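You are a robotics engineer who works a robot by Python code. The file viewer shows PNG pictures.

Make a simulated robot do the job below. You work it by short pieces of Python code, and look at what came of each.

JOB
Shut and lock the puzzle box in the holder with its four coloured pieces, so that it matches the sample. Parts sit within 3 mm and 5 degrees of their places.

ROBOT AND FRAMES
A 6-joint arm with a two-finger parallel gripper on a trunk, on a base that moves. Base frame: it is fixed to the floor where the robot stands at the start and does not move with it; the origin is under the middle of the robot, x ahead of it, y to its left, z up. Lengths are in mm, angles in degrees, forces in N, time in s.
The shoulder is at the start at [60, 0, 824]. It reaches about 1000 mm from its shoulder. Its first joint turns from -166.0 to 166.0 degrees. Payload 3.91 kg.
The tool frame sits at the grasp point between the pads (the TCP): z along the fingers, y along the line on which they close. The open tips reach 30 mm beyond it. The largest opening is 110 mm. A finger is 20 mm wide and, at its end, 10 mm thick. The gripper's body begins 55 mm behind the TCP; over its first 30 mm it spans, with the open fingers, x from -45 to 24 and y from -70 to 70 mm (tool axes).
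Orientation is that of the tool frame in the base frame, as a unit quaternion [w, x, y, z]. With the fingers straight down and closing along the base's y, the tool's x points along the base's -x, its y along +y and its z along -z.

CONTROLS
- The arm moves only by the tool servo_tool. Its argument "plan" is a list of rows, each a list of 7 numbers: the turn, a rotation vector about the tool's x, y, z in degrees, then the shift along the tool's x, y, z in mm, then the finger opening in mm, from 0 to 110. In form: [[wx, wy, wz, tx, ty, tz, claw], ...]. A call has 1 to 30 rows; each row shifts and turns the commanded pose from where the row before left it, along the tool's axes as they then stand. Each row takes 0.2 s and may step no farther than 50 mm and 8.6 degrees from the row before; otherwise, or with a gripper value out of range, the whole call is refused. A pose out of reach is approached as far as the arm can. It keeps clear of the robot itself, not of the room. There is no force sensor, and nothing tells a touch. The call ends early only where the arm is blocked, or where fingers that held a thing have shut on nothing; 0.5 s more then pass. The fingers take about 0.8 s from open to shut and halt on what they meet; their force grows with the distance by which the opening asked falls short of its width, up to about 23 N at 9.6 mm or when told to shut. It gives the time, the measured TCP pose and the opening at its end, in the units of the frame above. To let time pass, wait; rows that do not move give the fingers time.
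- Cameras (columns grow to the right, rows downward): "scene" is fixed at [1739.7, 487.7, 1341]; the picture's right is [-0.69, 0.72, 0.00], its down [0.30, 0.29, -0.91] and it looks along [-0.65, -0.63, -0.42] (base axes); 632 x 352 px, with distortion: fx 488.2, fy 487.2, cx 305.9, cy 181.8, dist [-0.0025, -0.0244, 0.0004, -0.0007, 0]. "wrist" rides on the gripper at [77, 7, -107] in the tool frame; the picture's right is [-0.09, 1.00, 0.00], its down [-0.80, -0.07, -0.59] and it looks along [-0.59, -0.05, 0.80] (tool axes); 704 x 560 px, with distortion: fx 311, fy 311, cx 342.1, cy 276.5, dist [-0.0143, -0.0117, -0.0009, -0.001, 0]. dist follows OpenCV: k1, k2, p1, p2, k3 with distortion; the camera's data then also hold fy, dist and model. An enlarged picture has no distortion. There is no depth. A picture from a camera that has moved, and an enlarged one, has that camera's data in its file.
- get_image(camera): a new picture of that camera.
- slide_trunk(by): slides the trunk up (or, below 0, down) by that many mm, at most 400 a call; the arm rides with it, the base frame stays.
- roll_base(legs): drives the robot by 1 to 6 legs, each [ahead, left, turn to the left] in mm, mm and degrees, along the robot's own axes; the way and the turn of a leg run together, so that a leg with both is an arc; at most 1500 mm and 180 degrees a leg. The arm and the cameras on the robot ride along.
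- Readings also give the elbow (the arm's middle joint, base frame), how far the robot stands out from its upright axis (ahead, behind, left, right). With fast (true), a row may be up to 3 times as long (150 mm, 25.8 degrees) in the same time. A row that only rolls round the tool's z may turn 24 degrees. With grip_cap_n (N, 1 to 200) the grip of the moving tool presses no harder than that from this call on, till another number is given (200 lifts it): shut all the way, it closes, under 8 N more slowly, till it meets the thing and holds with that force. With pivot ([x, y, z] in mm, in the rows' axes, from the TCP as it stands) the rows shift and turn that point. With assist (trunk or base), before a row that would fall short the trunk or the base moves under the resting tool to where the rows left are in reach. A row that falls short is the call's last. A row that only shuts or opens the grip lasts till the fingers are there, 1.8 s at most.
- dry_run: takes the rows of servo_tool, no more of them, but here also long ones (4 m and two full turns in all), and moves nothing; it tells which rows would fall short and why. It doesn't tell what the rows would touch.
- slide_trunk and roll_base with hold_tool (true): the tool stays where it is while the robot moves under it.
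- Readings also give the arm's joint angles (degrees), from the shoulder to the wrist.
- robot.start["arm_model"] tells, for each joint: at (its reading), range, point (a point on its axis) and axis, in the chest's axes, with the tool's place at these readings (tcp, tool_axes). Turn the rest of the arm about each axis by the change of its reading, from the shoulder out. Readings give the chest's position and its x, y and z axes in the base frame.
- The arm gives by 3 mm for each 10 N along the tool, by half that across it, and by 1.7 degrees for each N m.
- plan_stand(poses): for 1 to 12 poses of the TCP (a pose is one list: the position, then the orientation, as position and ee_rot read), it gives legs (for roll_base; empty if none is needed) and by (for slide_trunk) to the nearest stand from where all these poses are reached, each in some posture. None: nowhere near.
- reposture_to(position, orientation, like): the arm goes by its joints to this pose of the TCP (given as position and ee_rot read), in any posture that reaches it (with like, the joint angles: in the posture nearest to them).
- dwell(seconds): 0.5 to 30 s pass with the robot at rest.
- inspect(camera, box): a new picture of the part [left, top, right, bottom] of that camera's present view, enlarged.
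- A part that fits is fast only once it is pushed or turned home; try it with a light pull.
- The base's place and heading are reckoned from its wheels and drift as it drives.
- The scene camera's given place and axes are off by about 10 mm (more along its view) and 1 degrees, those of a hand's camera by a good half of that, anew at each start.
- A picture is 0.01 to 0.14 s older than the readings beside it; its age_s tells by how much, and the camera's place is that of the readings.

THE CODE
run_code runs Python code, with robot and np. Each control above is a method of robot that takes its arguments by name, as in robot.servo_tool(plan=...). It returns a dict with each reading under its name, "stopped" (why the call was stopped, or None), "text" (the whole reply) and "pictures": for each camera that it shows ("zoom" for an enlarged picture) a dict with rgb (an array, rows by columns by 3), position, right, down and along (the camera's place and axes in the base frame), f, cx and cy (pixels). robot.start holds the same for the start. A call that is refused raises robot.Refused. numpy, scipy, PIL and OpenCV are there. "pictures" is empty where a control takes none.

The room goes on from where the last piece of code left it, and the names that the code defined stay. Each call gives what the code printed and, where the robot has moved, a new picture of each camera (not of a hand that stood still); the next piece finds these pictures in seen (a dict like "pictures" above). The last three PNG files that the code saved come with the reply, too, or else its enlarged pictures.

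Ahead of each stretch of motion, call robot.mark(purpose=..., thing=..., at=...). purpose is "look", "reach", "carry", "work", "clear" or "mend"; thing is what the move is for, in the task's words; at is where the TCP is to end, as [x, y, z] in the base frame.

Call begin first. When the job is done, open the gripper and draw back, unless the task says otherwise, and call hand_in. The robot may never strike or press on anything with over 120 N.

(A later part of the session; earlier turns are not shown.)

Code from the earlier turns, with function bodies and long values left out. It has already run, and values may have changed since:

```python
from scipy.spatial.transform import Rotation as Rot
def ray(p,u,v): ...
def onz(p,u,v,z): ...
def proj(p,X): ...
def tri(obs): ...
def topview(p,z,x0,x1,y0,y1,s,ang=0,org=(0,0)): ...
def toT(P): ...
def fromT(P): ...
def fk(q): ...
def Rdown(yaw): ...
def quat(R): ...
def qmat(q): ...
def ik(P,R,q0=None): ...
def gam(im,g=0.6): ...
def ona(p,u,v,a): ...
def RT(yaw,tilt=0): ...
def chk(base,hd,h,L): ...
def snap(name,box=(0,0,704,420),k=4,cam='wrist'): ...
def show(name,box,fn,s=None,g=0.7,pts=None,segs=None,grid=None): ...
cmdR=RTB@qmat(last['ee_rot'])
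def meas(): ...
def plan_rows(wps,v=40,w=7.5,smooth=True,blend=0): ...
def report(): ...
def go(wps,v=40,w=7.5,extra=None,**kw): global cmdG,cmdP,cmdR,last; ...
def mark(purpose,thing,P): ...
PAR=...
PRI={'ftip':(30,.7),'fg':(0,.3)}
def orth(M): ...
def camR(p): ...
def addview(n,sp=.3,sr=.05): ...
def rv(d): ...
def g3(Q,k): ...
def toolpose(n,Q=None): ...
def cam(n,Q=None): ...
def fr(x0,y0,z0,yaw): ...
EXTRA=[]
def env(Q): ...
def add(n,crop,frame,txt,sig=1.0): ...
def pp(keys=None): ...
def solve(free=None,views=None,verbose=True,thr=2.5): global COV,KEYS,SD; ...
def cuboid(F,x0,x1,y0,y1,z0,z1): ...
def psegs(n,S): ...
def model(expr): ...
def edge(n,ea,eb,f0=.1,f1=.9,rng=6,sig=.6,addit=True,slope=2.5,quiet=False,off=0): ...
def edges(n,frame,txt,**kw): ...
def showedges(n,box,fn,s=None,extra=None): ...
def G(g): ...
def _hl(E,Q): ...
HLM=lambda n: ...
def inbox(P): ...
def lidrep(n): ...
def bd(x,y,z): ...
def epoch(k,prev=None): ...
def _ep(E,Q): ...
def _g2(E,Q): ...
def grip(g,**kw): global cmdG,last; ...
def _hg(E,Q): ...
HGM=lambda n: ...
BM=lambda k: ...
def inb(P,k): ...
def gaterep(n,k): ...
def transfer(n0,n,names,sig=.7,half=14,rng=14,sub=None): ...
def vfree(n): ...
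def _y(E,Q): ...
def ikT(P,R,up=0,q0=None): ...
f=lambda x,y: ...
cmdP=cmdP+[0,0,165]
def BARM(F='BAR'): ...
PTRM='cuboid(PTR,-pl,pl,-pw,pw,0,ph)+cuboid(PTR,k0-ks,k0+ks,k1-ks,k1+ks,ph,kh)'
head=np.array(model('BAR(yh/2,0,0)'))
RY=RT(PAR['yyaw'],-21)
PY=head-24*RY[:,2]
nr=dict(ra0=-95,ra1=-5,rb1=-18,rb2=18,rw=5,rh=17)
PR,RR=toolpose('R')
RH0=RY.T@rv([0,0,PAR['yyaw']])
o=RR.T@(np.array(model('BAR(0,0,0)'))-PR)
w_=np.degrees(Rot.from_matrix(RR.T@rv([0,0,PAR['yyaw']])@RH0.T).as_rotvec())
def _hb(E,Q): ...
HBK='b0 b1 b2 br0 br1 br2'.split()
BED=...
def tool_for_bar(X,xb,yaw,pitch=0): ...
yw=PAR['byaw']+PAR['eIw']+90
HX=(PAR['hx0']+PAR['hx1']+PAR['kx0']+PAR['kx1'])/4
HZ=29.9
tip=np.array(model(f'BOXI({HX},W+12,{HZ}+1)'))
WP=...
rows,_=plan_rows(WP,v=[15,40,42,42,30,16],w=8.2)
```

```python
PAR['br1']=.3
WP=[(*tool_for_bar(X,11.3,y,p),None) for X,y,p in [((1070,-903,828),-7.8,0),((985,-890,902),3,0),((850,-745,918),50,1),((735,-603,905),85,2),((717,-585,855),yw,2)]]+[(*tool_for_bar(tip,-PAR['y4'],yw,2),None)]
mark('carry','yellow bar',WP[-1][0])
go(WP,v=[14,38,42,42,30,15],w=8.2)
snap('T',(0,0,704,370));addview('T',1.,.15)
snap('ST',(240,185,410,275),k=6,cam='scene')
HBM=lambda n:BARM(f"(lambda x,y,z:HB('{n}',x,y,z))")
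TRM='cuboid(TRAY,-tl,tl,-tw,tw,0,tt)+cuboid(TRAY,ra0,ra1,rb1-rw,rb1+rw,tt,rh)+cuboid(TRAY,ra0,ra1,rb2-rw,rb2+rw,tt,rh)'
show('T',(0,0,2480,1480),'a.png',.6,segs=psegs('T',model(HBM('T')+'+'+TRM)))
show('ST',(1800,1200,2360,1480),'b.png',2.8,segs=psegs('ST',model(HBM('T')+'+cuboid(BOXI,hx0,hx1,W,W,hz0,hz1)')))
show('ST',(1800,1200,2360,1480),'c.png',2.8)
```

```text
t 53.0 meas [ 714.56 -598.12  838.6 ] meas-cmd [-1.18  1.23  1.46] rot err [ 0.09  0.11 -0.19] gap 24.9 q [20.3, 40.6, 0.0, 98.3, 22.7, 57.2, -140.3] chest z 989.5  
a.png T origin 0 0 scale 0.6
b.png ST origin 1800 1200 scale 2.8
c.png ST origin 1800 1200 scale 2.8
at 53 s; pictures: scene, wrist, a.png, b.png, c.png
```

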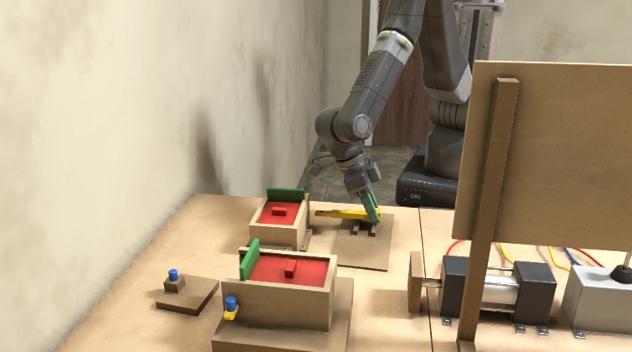

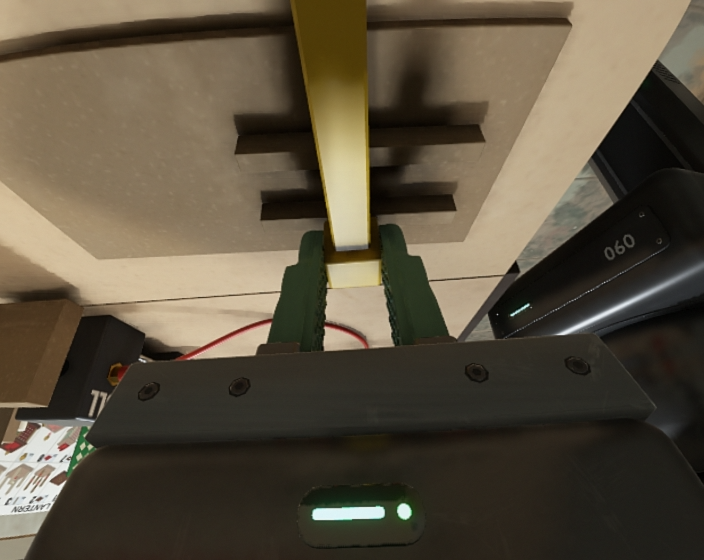

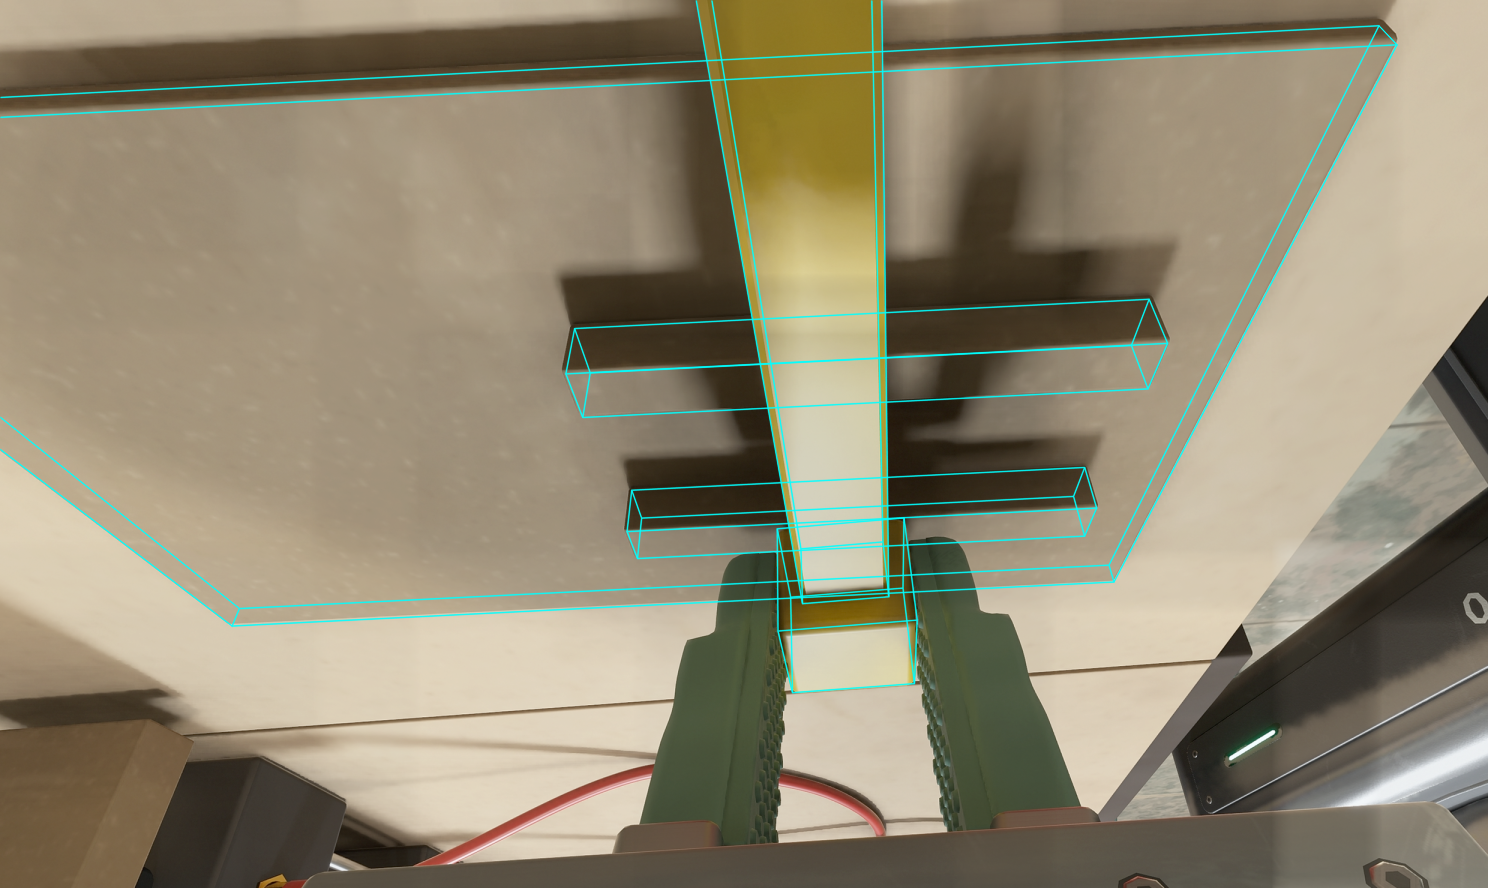

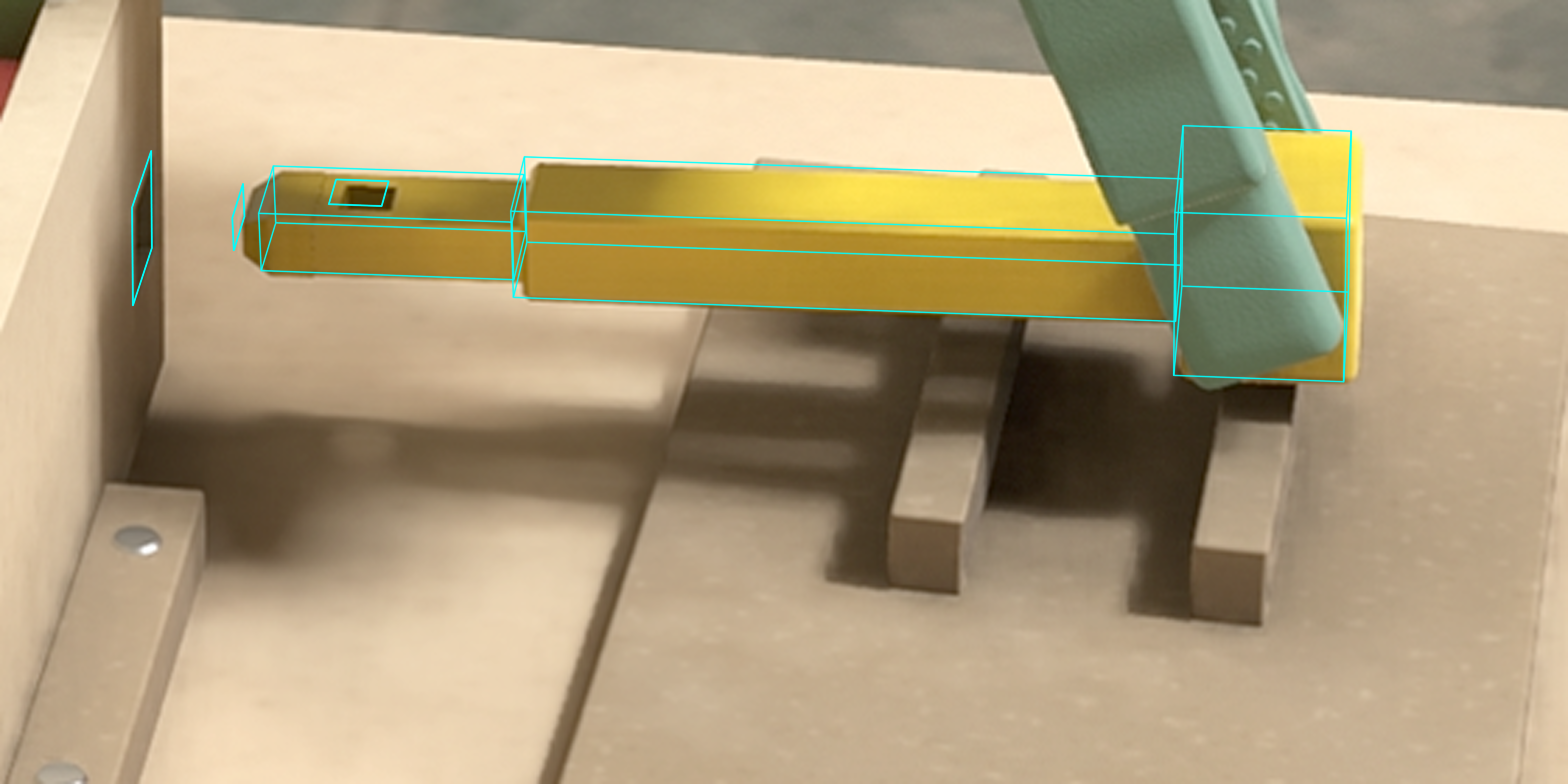

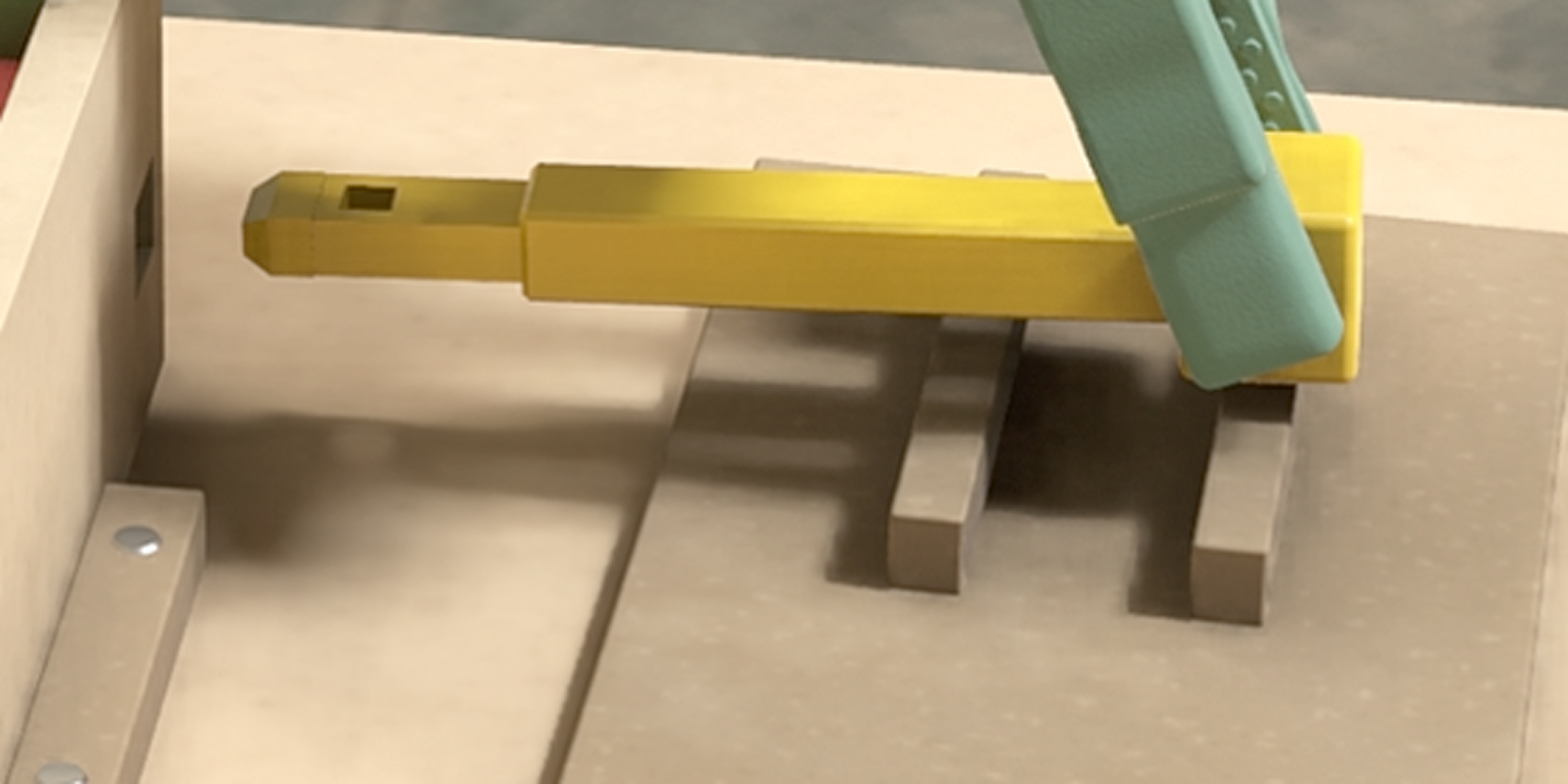

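```python
add('T',(0,0,.6),'TRAY','ra1,rb1-rw,rh:562,370;ra0,rb1-rw,rh:1170,339;ra1,rb2-rw,rh:624,528;ra0,rb2-rw,rh:1098,505;-tl,-tw,tt:1399,37;-tl,tw,tt:1116,580;tl,tw,tt:229,625',2.5)
solve(free=vfree('T'),views=['T'],thr=4)
edges('T','TRAY','ra0,rb1-rw,rh|ra1,rb1-rw,rh|.03,.25;ra0,rb1-rw,rh|ra1,rb1-rw,rh|.8,.97;ra0,rb2-rw,rh|ra1,rb2-rw,rh|.03,.25;ra0,rb2-rw,rh|ra1,rb2-rw,rh|.8,.97;-tl,-tw,tt|tl,-tw,tt|.03,.2;-tl,-tw,tt|tl,-tw,tt|.5,.75;-tl,-tw,tt|-tl,tw,tt;tl,-tw,tt|tl,tw,tt|.6,.95;ra1,rb1-rw,tt|ra1,rb1-rw,rh;ra0,rb1-rw,tt|ra0,rb1-rw,rh',rng=6,sig=1.2)
edges('T',"HB('T',",BED,rng=5)
add('ST',(1800,1200,2.8),"HB('T',",'-y3,w2,h2:283,170;-y3,-w2,-h2:270,275;-y3,-w2,h2:268,220;-y4,-w4,-h4:243,255;-y5-q,q,h2:347,185;-y5+q,q,h2:398,186;-y5+q,-q,h2:391,211;-y5-q,-q,h2:339,209;-y1+yc,w1-yc,h1:541,162;-y1+yc,-w1+yc,-h1:531,301',.8)
epoch('T','I')
KK=vfree('T')+vfree('R')+HBK+['h1','eTx','eTy','eTw']
solve(free=KK,views=['T','ST','R','P'],verbose=False)
edges('ST',"HB('T',",'0,w1-yc,h1|-y1,w1-yc,h1|.68,.95;0,-w1+yc,-h1|-y1,-w1+yc,-h1|.75,.95;-y1,w2,h2|-y3,w2,h2|.1,.9;-y1,-w2,-h2|-y3,-w2,-h2|.1,.9',rng=3.5)
edges('ST','BOXT','0,w,H|0,W,H;0,W,H|0,W,0|.4,.9;s1,w,H|Li,w,H|.2,.9;s1,-w,H|Li,-w,H|.2,.9;Li,-w,H|Li,w,H;L,-W,H|L,W,H',rng=3.5)
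edges('O','BOXT','0,-W,H|L,-W,H|.4,.9;s1,-w,H|Li,-w,H|.2,.9;s1,w,H|Li,w,H|.2,.9;Li,-w,H|Li,w,H',rng=8)
edges('O','TRAY','ra1,rb1-rw,tt|ra1,rb1-rw,rh;ra1,rb2-rw,tt|ra1,rb2-rw,rh;-tl,-tw,tt|tl,-tw,tt|.75,.95;tl,-tw,tt|tl,tw,tt',rng=8,sig=1.2)
solve(thr=3.5);pp(' '.join(KK)+' hx0 hx1 hz0 hz1 kz0 kz1')
def barrep(n,k):
    E=env(PAR);hx=(PAR['hx0']+PAR['hx1']+PAR['kx0']+PAR['kx1'])/4
    Q=[inb(E['HB'](n,x,0,0),k)-[hx,PAR['W'],HZ] for x in (-PAR['y4'],-PAR['y1'],0)]
    print('tip',Q[0],'shoulder',Q[1],'head',Q[2],'roll',np.degrees((E['HB'](n,0,50,0)-E['HB'](n,0,-50,0))[2]/100))
barrep('T','T')
```

```text
T rms 1.44; cost 2.7
T TRAY(ra0,rb1-rw,rh)-TRAY(ra1,rb1-rw,rh) len 223 strength 16.8 off -0.75,-1.25
T TRAY(ra0,rb1-rw,rh)-TRAY(ra1,rb1-rw,rh) len 171 strength 19.4 off -0.25,-0.25
T TRAY(ra0,rb2-rw,rh)-TRAY(ra1,rb2-rw,rh) len 174 strength 21.4 off -0.50,-1.00
T TRAY(ra0,rb2-rw,rh)-TRAY(ra1,rb2-rw,rh) len 134 strength 27.8 off -1.00,-0.50
T TRAY(-tl,-tw,tt)-TRAY(tl,-tw,tt) len 519 strength 8.9 off -2.25,-0.25
T TRAY(-tl,-tw,tt)-TRAY(tl,-tw,tt) len 757 strength 13.5 off -0.25,-0.25
T TRAY(-tl,-tw,tt)-TRAY(-tl,tw,tt) len 780 strength 36.7 off 1.50,1.50
T TRAY(tl,-tw,tt)-TRAY(tl,tw,tt) len 299 strength 33.3 off 0.00,0.00
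T TRAY(ra1,rb1-rw,tt)-TRAY(ra1,rb1-rw,rh) len 62 strength 49.0 off 2.75,3.25
T TRAY(ra0,rb1-rw,tt)-TRAY(ra0,rb1-rw,rh) len 64 strength 51.9 off -2.00,-2.00
T HB('T',0,-w1,h1-yc)-HB('T',-y1,-w1,h1-yc) len 243 strength 67.6 off -1.00,-1.00
T HB('T',0,-w1,h1-yc)-HB('T',-y1,-w1,h1-yc) len 340 strength 53.1 off -1.00,-1.00
T HB('T',0,w1,h1-yc)-HB('T',-y1,w1,h1-yc) len 245 strength 67.5 off 0.50,0.00
T HB('T',0,w1,h1-yc)-HB('T',-y1,w1,h1-yc) len 344 strength 35.0 off 0.25,-0.25
ST HB('T',0,w1-yc,h1)-HB('T',-y1,w1-yc,h1) len 63 strength 87.4 off 0.25,0.25
ST HB('T',0,-w1+yc,-h1)-HB('T',-y1,-w1+yc,-h1) len 47 strength 66.3 off -1.00,-1.00
ST HB('T',-y1,w2,h2)-HB('T',-y3,w2,h2) len 72 strength 72.8 off -0.75,-0.25
ST HB('T',-y1,-w2,-h2)-HB('T',-y3,-w2,-h2) len 72 strength 54.3 off 0.25,0.25
ST BOXT(0,w,H)-BOXT(0,W,H) len 20 strength 50.7 off 0.50,0.50
ST BOXT(0,W,H)-BOXT(0,W,0) len 84 strength 76.3 off -0.25,-0.25
ST BOXT(s1,w,H)-BOXT(Li,w,H) len 118 strength 93.8 off -0.50,-1.00
ST BOXT(s1,-w,H)-BOXT(Li,-w,H) len 122 strength 57.4 off -0.75,-1.25
ST BOXT(Li,-w,H)-BOXT(Li,w,H) len 184 strength 69.0 off 0.75,0.75
ST BOXT(L,-W,H)-BOXT(L,W,H) len 231 strength 78.7 off 1.25,1.25
O BOXT(0,-W,H)-BOXT(L,-W,H) len 392 strength 42.5 off -3.50,-4.00
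O BOXT(s1,-w,H)-BOXT(Li,-w,H) len 388 strength 52.2 off -3.50,-4.00
O BOXT(s1,w,H)-BOXT(Li,w,H) len 329 strength 79.5 off -2.50,-3.00
O BOXT(Li,-w,H)-BOXT(Li,w,H) len 293 strength 75.8 off 2.50,1.50
O TRAY(ra1,rb1-rw,tt)-TRAY(ra1,rb1-rw,rh) len 15 strength 50.8 off -1.25,-1.25
O TRAY(ra1,rb2-rw,tt)-TRAY(ra1,rb2-rw,rh) len 16 strength 55.2 off -1.00,-1.00
O TRAY(-tl,-tw,tt)-TRAY(tl,-tw,tt) len 143 strength 43.0 off -1.00,-0.50
O TRAY(tl,-tw,tt)-TRAY(tl,tw,tt) len 219 strength 26.8 off -0.50,-0.50
A rms 0.84; B rms 0.74; C rms 0.69; D rms 0.95; E rms 0.6; G rms 0.93; H rms 0.76; I rms 0.83; L rms 0.77; M rms 0.75; O rms 0.36; P rms 0.78; R rms 0.82; S rms 0.79; S2 rms 0.65; SB rms 0.66; SC rms 0.49; SE rms 0.43; SF rms 0.34; SG rms 0.23; SI rms 0.53; SL rms 0.25; ST rms 0.26; T rms 0.9; cost 266.5
   B LID(-ll,lw-lc,-lt+lc) [-3.69 -0.61]
   D TRAY(-tl,-tw,tt) [-4.28  1.18]
   I PT(f2x,f2y,scz2) [1.32 3.59]
   S BOX(hx1,W,hz0) [-0.21  3.53]
   T TRAY(-tl,tw,tt) [-4.    0.82]
T_p0=-0.27±0.36, T_p1=0.77±0.36, T_p2=-0.15±0.32, T_r0=0.04±0.10, T_r1=-0.03±0.07, T_r2=-0.00±0.06, R_p0=0.28±0.55, R_p1=-0.89±0.54, R_p2=0.01±0.37, R_r0=-0.03±0.11, R_r1=-0.04±0.11, R_r2=-0.01±0.10, b0=9.21±0.21, b1=-0.01±0.10, b2=20.60±0.41, br0=0.16±0.39, br1=0.28±0.15, br2=0.31±0.17, h1=6.91±0.11, eTx=0.60±0.15, eTy=0.19±0.13, eTw=0.11±0.06, hx0=8.32±0.04, hx1=25.15±0.14, hz0=22.27±0.09, hz1=37.53±0.10, kz0=25.25±0.21, kz1=34.64±0.17
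tip [-1.8  14.27  1.2 ] shoulder [-1.78 53.06  2.71] head [ -1.75 142.74   6.2 ] roll 0.09346612638120555
at 53 s; pictures: none, as the robot has not moved
```

```python
def tocmd(n,P,R):
    Pt,Rt=toolpose(n);return P+(cmdP-Pt),cmdR@Rt.T@R
def barwp(n,k,xb,dist,dz=0,pitch=0,dx=0):
    X=np.array(model(f'BOX{k}((hx0+hx1+kx0+kx1)/4+{dx},W+{dist},{HZ+dz})'))
    return (*tocmd(n,*tool_for_bar(X,xb,PAR['byaw']+PAR[f'e{k}w']+90,pitch)),None)
WP=[barwp('T','T',-PAR['y4'],4,0,2.2),barwp('T','T',-PAR['y1'],3,.1,2.0)]
mark('work','yellow bar',barwp('T','T',0,0)[0])
go(WP,v=[5,7])
snap('U',(100,0,640,300));addview('U',1.,.15)
snap('SU',(240,185,410,275),k=6,cam='scene')
show('U',(400,0,2560,1200),'a.png',.7,segs=psegs('U',model(HBM('U')+'+'+TRM+'+'+BM('T'))))
show('SU',(1740,1200,2300,1480),'b.png',2.8,segs=psegs('SU',model(HBM('U')+'+cuboid(BOXT,hx0,hx1,W,W,hz0,hz1)')))
```

```text
t 55.2 meas [ 716.01 -647.48  834.8 ] meas-cmd [-0.83  1.84  0.63] rot err [ 0.31  0.17 -0.06] gap 24.9 q [25.2, 44.0, 0.0, 92.2, 20.3, 61.0, -142.8] chest z 989.5  
a.png U origin 400 0 scale 0.7
b.png SU origin 1740 1200 scale 2.8
at 55 s; pictures: scene, wrist, a.png, b.png
```

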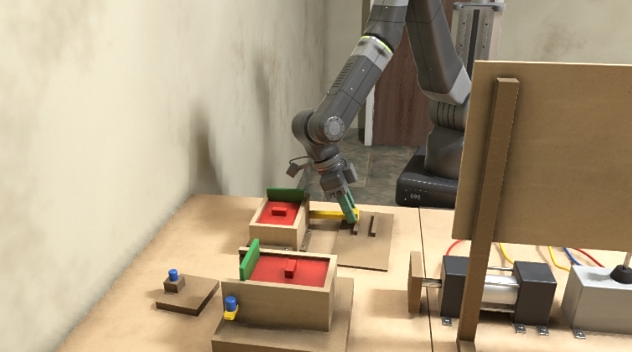

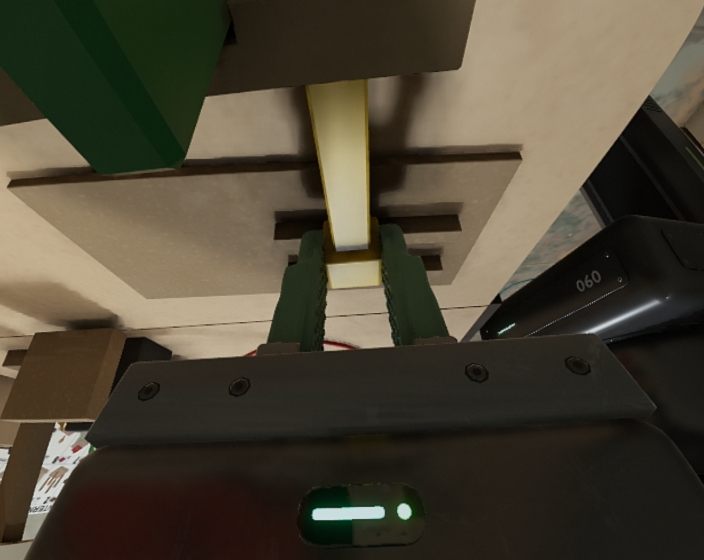

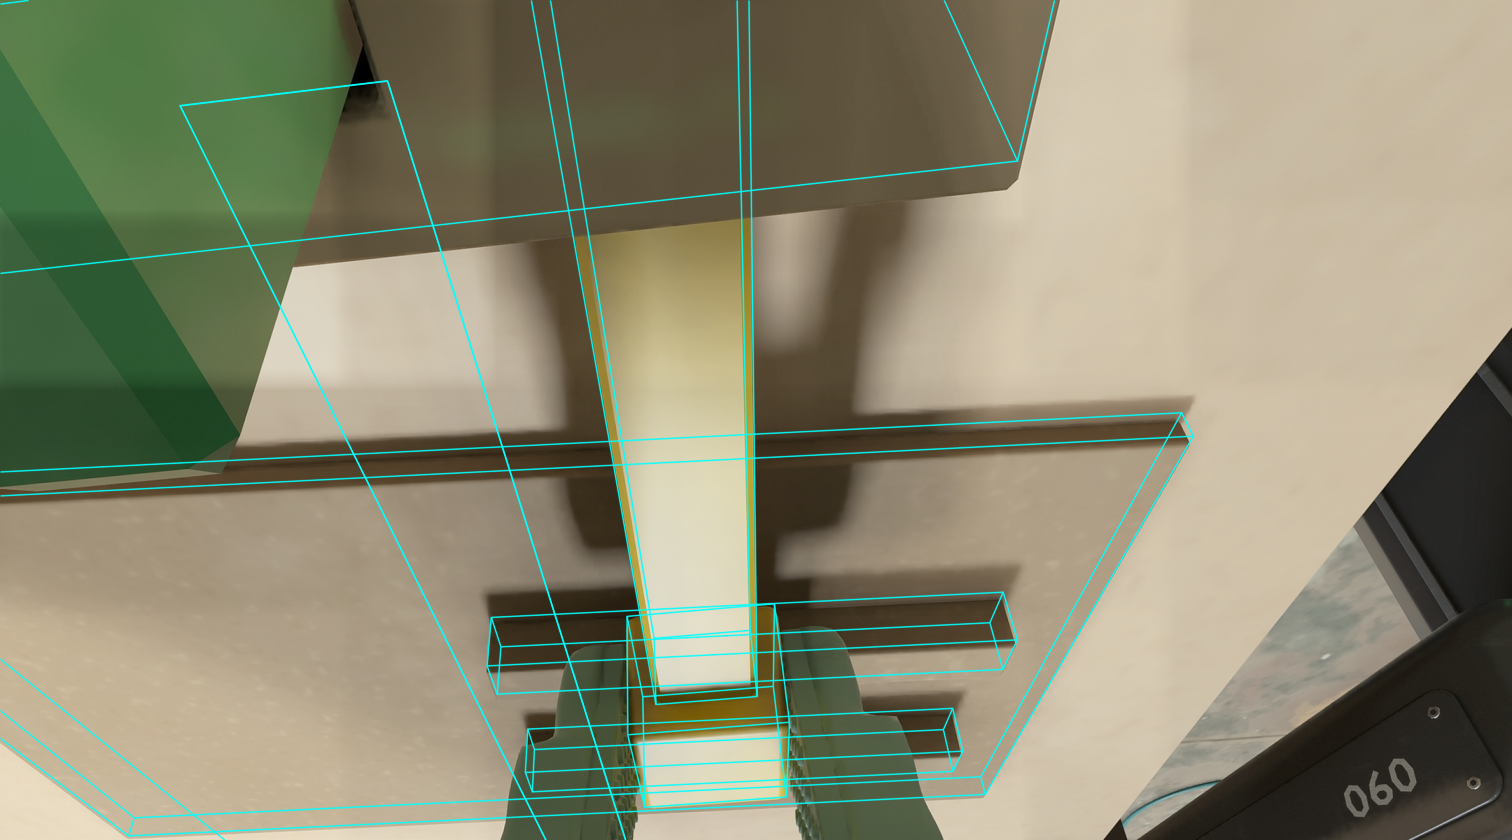

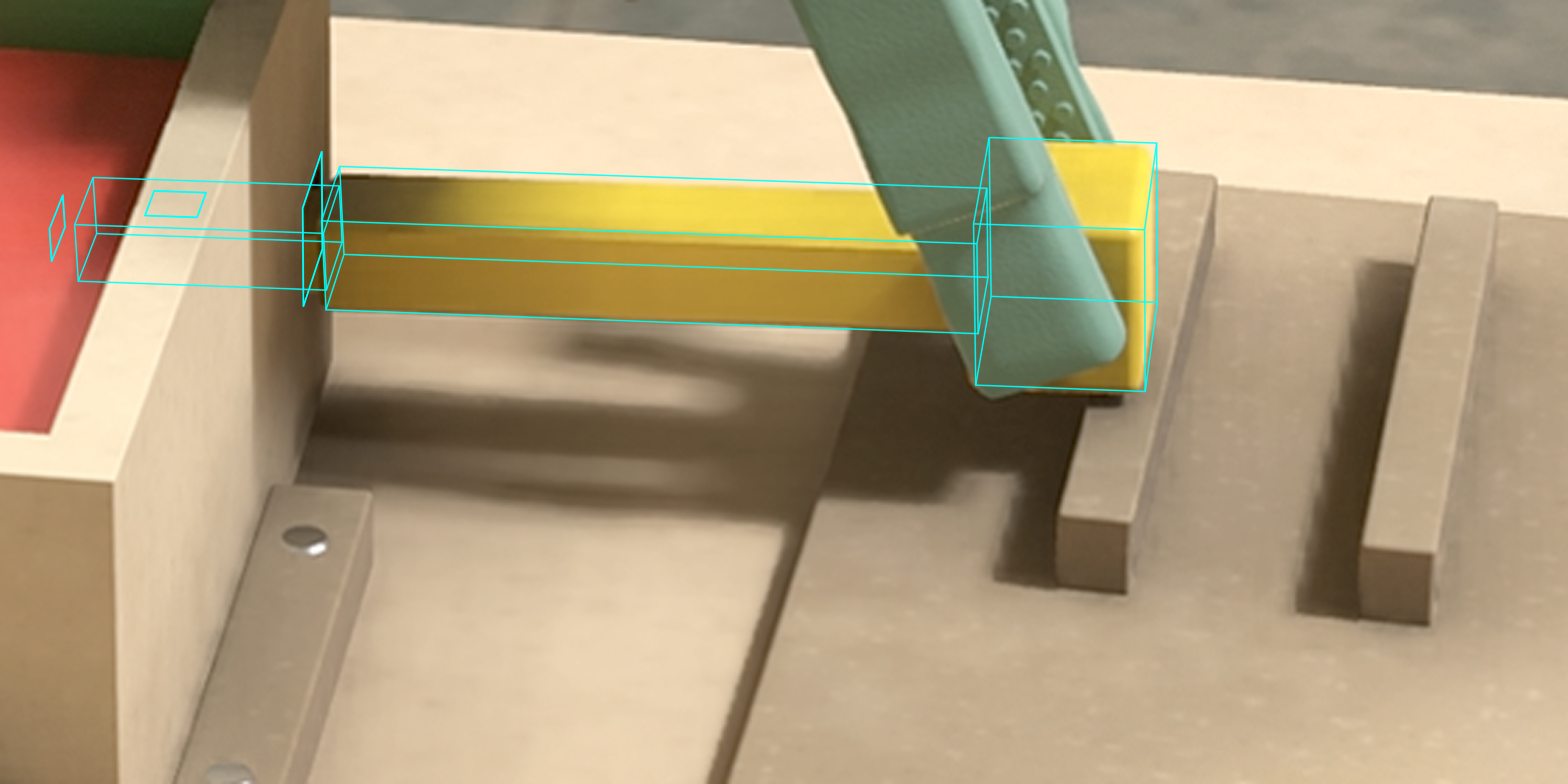

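```python
add('U',(400,0,.7),'TRAY','ra1,rb1-rw,rh:486,672;ra0,rb1-rw,rh:1018,647;-tl,-tw,tt:1193,446;-tl,tw,tt:986,799',2.5)
solve(free=vfree('U'),views=['U'],verbose=False)
edges('U','BOXT','0,W,H|L,W,H|.01,.08;0,W,H|L,W,H|.13,.2;0,W,H|0,w,H|.2,.8',rng=22,slope=6,sig=1.5)
solve(free=vfree('U'),views=['U'],verbose=False)
edges('U','TRAY','ra0,rb1-rw,rh|ra1,rb1-rw,rh|.03,.25;-tl,-tw,tt|tl,-tw,tt|.03,.2;-tl,-tw,tt|tl,-tw,tt|.45,.6;-tl,-tw,tt|-tl,tw,tt',rng=6,sig=1.2)
edges('U',"HB('U',",BED.replace('.6,.85','.55,.7'),rng=5)
edges('SU',"HB('U',",'0,w1-yc,h1|-y1,w1-yc,h1|.25,.9;0,-w1+yc,-h1|-y1,-w1+yc,-h1|.25,.9',rng=4)
solve(free=vfree('U'),views=['U','SU'],thr=3.5);pp(' '.join(vfree('U')));barrep('U','T')
print(toolpose('U')[0]-cmdP)
```

```text
U BOXT(0,W,H)-BOXT(L,W,H) len 361 strength 29.4 off 3.00,2.50
U BOXT(0,W,H)-BOXT(L,W,H) len 343 strength 57.7 off 2.25,2.25
U BOXT(0,W,H)-BOXT(0,w,H) len 250 strength 60.7 off -4.00,-4.50
U TRAY(ra0,rb1-rw,rh)-TRAY(ra1,rb1-rw,rh) len 167 strength 26.7 off 0.50,0.50
U TRAY(-tl,-tw,tt)-TRAY(tl,-tw,tt) len 365 strength 17.1 off 0.75,0.25
U TRAY(-tl,-tw,tt)-TRAY(tl,-tw,tt) len 320 strength 21.2 off 0.00,0.00
U TRAY(-tl,-tw,tt)-TRAY(-tl,tw,tt) len 457 strength 36.7 off 4.50,3.50
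U HB('U',0,-w1,h1-yc)-HB('U',-y1,-w1,h1-yc) len 242 strength 63.1 off -0.25,-0.25
U HB('U',0,-w1,h1-yc)-HB('U',-y1,-w1,h1-yc) len 169 strength 42.0 off -0.25,-0.25
U HB('U',0,w1,h1-yc)-HB('U',-y1,w1,h1-yc) len 244 strength 73.2 off 0.25,-0.25
U HB('U',0,w1,h1-yc)-HB('U',-y1,w1,h1-yc) len 171 strength 45.3 off -0.25,-0.75
SU HB('U',0,w1-yc,h1)-HB('U',-y1,w1-yc,h1) len 150 strength 56.8 off 1.50,1.00
SU HB('U',0,-w1+yc,-h1)-HB('U',-y1,-w1+yc,-h1) len 151 strength 37.8 off 0.75,0.75
SU rms 0.32; U rms 1.27; cost 7.3
U_p0=-0.15±0.09, U_p1=-0.87±0.10, U_p2=-0.83±0.13, U_r0=-0.08±0.04, U_r1=0.04±0.05, U_r2=0.06±0.04
tip [  0.54 -36.77  -2.99] shoulder [ 0.51  2.02 -1.57] head [ 0.44 91.71  1.72] roll 0.10316556230059738
[-0.98  0.97 -0.2 ]
at 55 s; pictures: none, as the robot has not moved
```

```python
y1=PAR['y1']
WP=[barwp('U','T',-y1,1.5,.1,2),barwp('U','T',-y1+10,0,.1,1.5),barwp('U','T',-y1+30,0,0,0),barwp('U','T',-y1+47,0,0,0)]
go(WP,v=[1.2,4,8,7])
snap('V',(0,0,704,370));addview('V',1.,.15)
snap('SV',(240,150,410,275),k=6,cam='scene')
show('V',(0,0,2816,1480),'a.png',.55,segs=psegs('V',model(HBM('V')+'+'+TRM+'+cuboid(BOXT,0,27,w,W,0,H)')))
show('SV',(1560,940,2200,1420),'b.png',2.4,segs=psegs('SV',model(HBM('V')+'+cuboid(BOXT,hx0,hx1,W,W,hz0,hz1)')))
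```

```text
t 57.6 meas [ 713.92 -696.32  832.2 ] meas-cmd [-1.86  1.13 -0.22] rot err [ 0.44 -0.19 -0.3 ] gap 24.9 q [28.9, 46.2, 0.0, 87.2, 17.3, 62.6, -144.0] chest z 989.5  
a.png V origin 0 0 scale 0.55
b.png SV origin 1560 940 scale 2.4
at 58 s; pictures: scene, wrist, a.png, b.png
```

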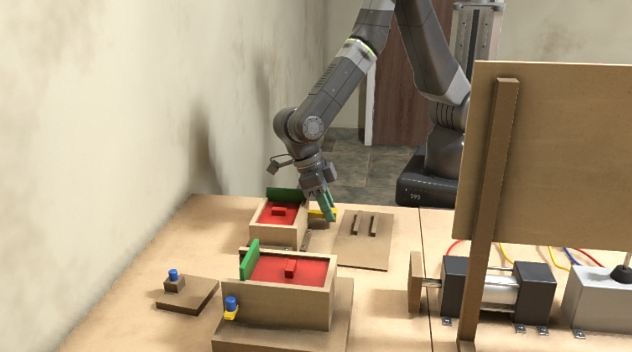

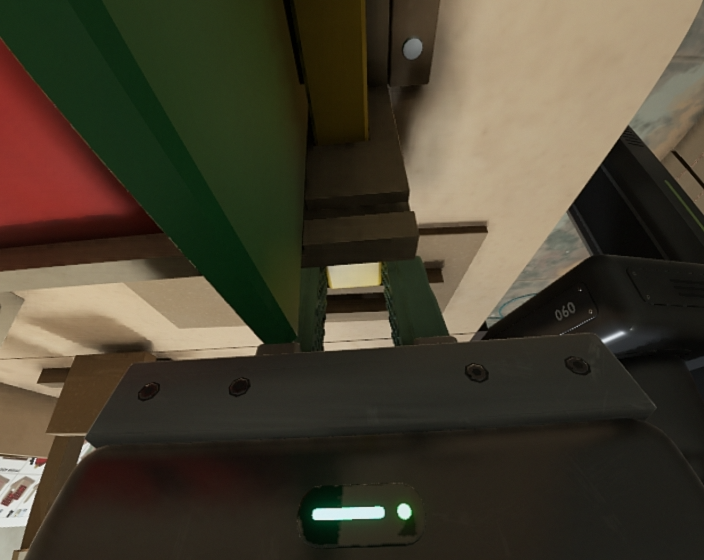

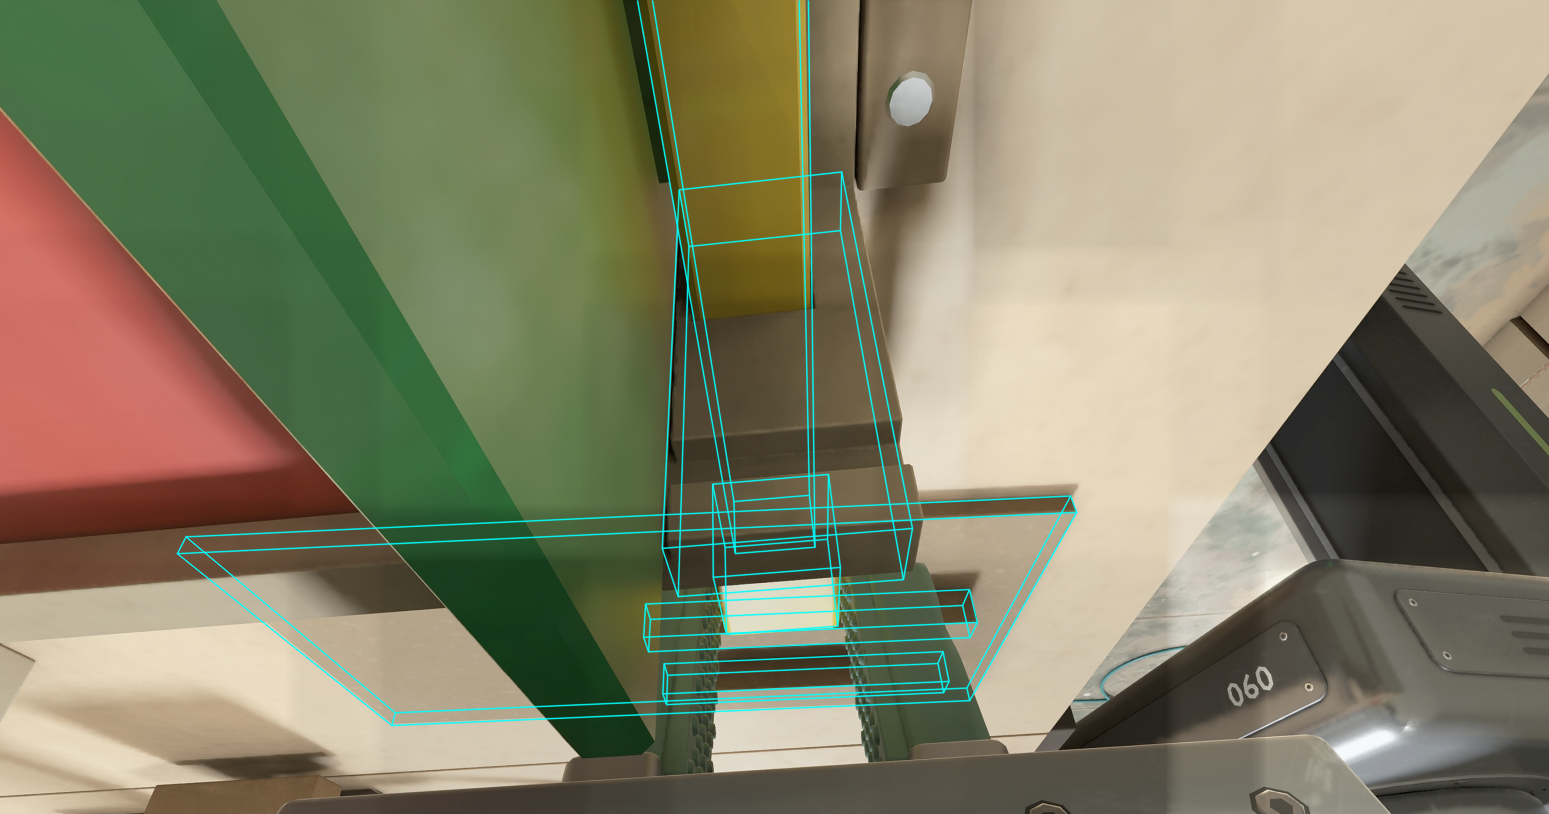

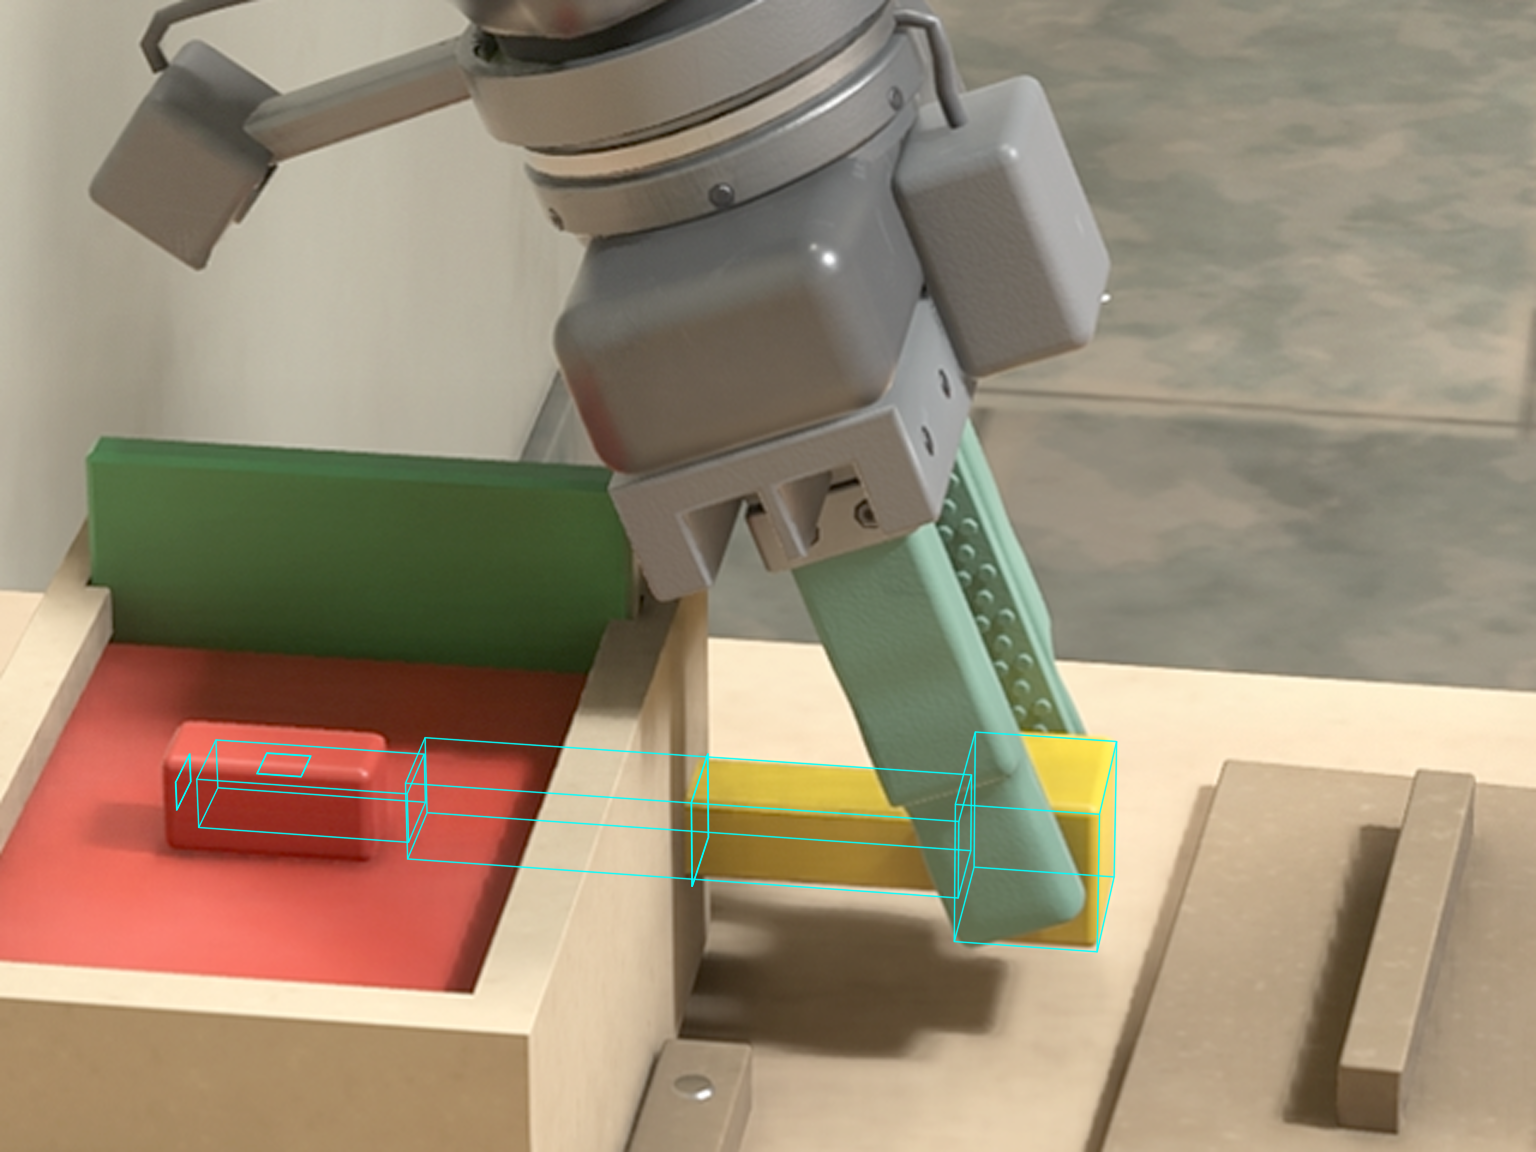

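```python
show('V',(1100,100,1800,1180),'a.png',1.2,g=.5)
epoch('V','T');PAR['eVx']-=1;PAR['eVy']-=.8
edges('SV','BOXV','0,W,H|0,W,0|.1,.4;s1,w,H|Li,w,H|.2,.9;s1,-w,H|Li,-w,H|.2,.9;Li,-w,H|Li,w,H;L,-W,H|L,W,H;0,-W,H|L,-W,H|.02,.15;L,W,H|L,W,0|.1,.6',rng=5)
solve(free=['eVx','eVy','eVw'],views=['SV']);pp('eVx eVy eVw eTx eTy eTw')
show('SV',(1800,1210,2080,1380),'b.png',5)
```

```text
a.png V origin 1100 100 scale 1.2
SV BOXV(0,W,H)-BOXV(0,W,0) len 52 strength 33.1 off 1.00,1.50
SV BOXV(s1,w,H)-BOXV(Li,w,H) len 118 strength 90.2 off 0.75,-0.75
SV BOXV(s1,-w,H)-BOXV(Li,-w,H) len 122 strength 56.3 off 0.25,-1.25
SV BOXV(Li,-w,H)-BOXV(Li,w,H) len 184 strength 71.2 off 1.25,0.75
SV BOXV(L,-W,H)-BOXV(L,W,H) len 231 strength 78.6 off 1.50,1.00
SV BOXV(0,-W,H)-BOXV(L,-W,H) len 27 strength 25.0 off 2.25,0.25
SV BOXV(L,W,H)-BOXV(L,W,0) len 95 strength 50.8 off -0.75,-0.75
SV rms 0.42; cost 3.4
eVx=0.35±0.20, eVy=-1.10±0.13, eVw=0.42±0.06, eTx=0.60±0.00, eTy=0.19±0.00, eTw=0.11±0.00
b.png SV origin 1800 1210 scale 5
at 58 s; pictures: a.png, b.png
```

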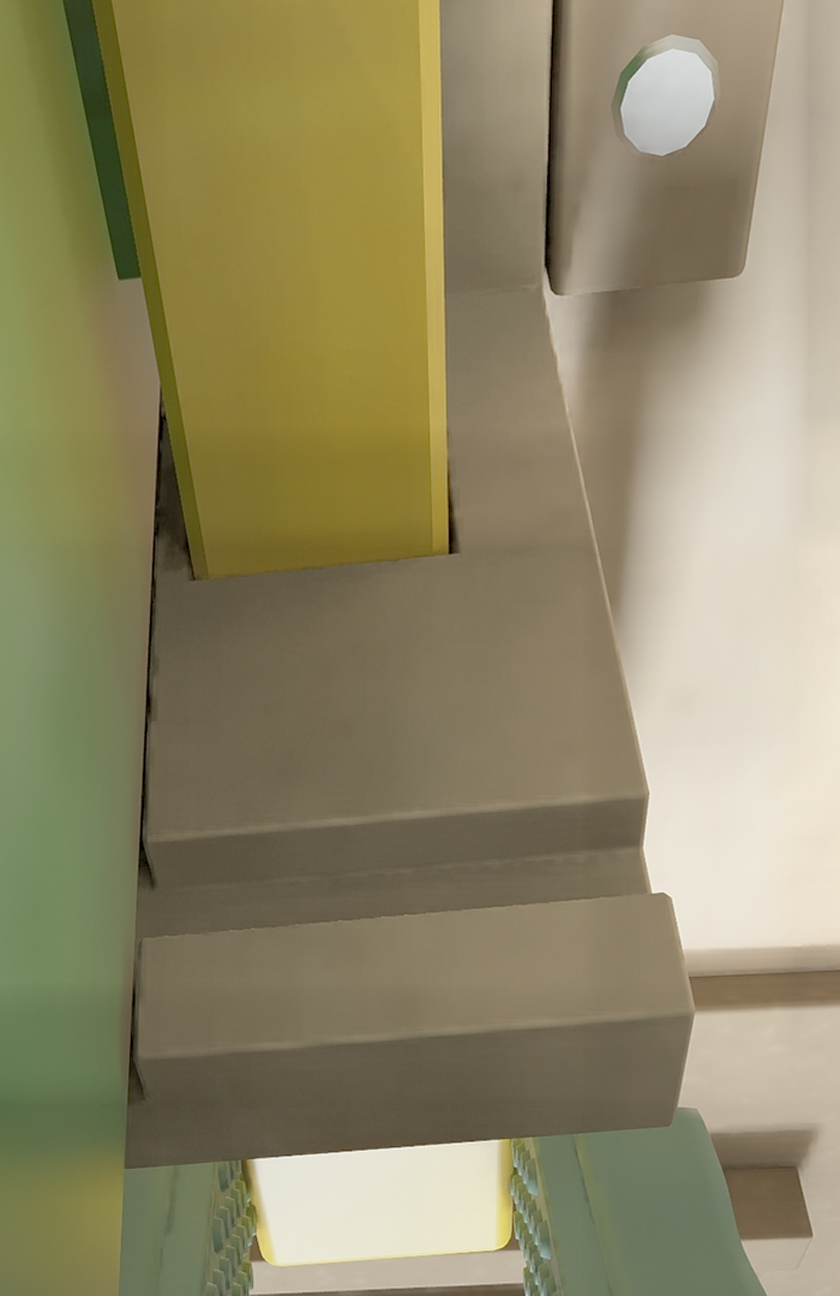

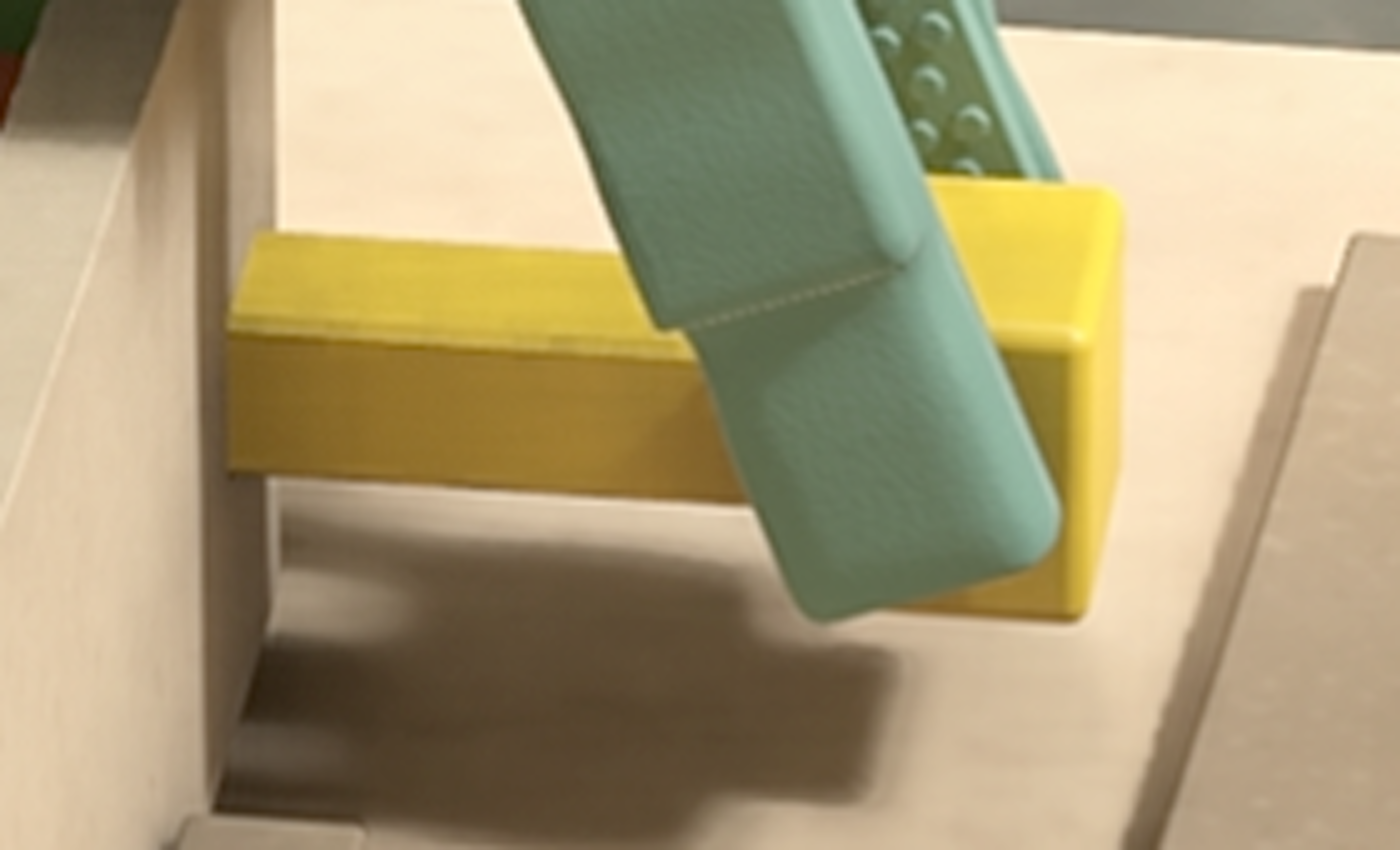

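```python
add('V',(1100,100,1.2),'BOXV','0,w,H:695,1012;0,W,H:677,1126;0,w,gz1:671,892;0,w,gz0:649,792;0,w,fl:543,285;hx0,w,hz1:460,553;hx1,w,hz1:191,581',1.5)
add('V',(1100,100,1.2),'PT','f2x,f2y,scz2:667,101',1.5)
add('V',(0,0,.55),'TRAY','-tl,-tw,tt:1079,512;tl,tw,tt:391,725',2.5)
add('V',(1100,100,1.2),'TRAY','ra0,rb1-rw,rh:812,1235;ra0,rb1-rw,tt:798,1166',2)
edges('V',"HB('V',",'0,-w1,h1-yc|-y1,-w1,h1-yc|.62,.85;0,w1,h1-yc|-y1,w1,h1-yc|.62,.85',rng=5)
edges('SV',"HB('V',",'0,w1-yc,h1|-y1,w1-yc,h1|.19,.45;0,-w1+yc,-h1|-y1,-w1+yc,-h1|.08,.42',rng=4)
solve(free=vfree('V')+['eVx','eVy','eVw'],views=['V','SV'],thr=2.5);pp(' '.join(vfree('V'))+' eVx eVy eVw');barrep('V','V')
print(toolpose('V')[0]-cmdP,np.degrees(Rot.from_matrix(toolpose('V')[1]@cmdR.T).as_rotvec()))
print('body edge',inb(model("TOOL('V',23,-15,-55)"),'V'),'gate top',PAR['fl']+PAR['gh'])
```

```text
V HB('V',0,-w1,h1-yc)-HB('V',-y1,-w1,h1-yc) len 315 strength 15.0 off -1.25,-1.75
V HB('V',0,w1,h1-yc)-HB('V',-y1,w1,h1-yc) len 319 strength 44.8 off -2.00,-3.00
SV HB('V',0,w1-yc,h1)-HB('V',-y1,w1-yc,h1) len 60 strength 51.4 off 0.75,0.25
SV HB('V',0,-w1+yc,-h1)-HB('V',-y1,-w1+yc,-h1) len 79 strength 66.2 off 0.75,0.25
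SV rms 0.54; V rms 1.53; cost 28.8
   V TRAY(-tl,-tw,tt) [-3.61 -1.93]
   V HB('V',0,w1,h1-yc)-HB('V',-y1,w1,h1-yc) [-2. -3.]
V_p0=0.23±0.11, V_p1=0.11±0.11, V_p2=0.19±0.12, V_r0=0.01±0.07, V_r1=0.00±0.07, V_r2=-0.01±0.07, eVx=-0.08±0.12, eVy=-1.08±0.09, eVw=0.41±0.05
tip [ -0.57 -84.34  -0.04] shoulder [ -0.22 -45.52   0.02] head [ 0.58 44.23  0.16] roll -0.2071974939659719
[-1.62  1.24 -0.04] [ 0.4  -0.06 -0.22]
body edge [32.06 53.65 95.49] gate top 97.4818386511904
at 58 s; pictures: none, as the robot has not moved
```

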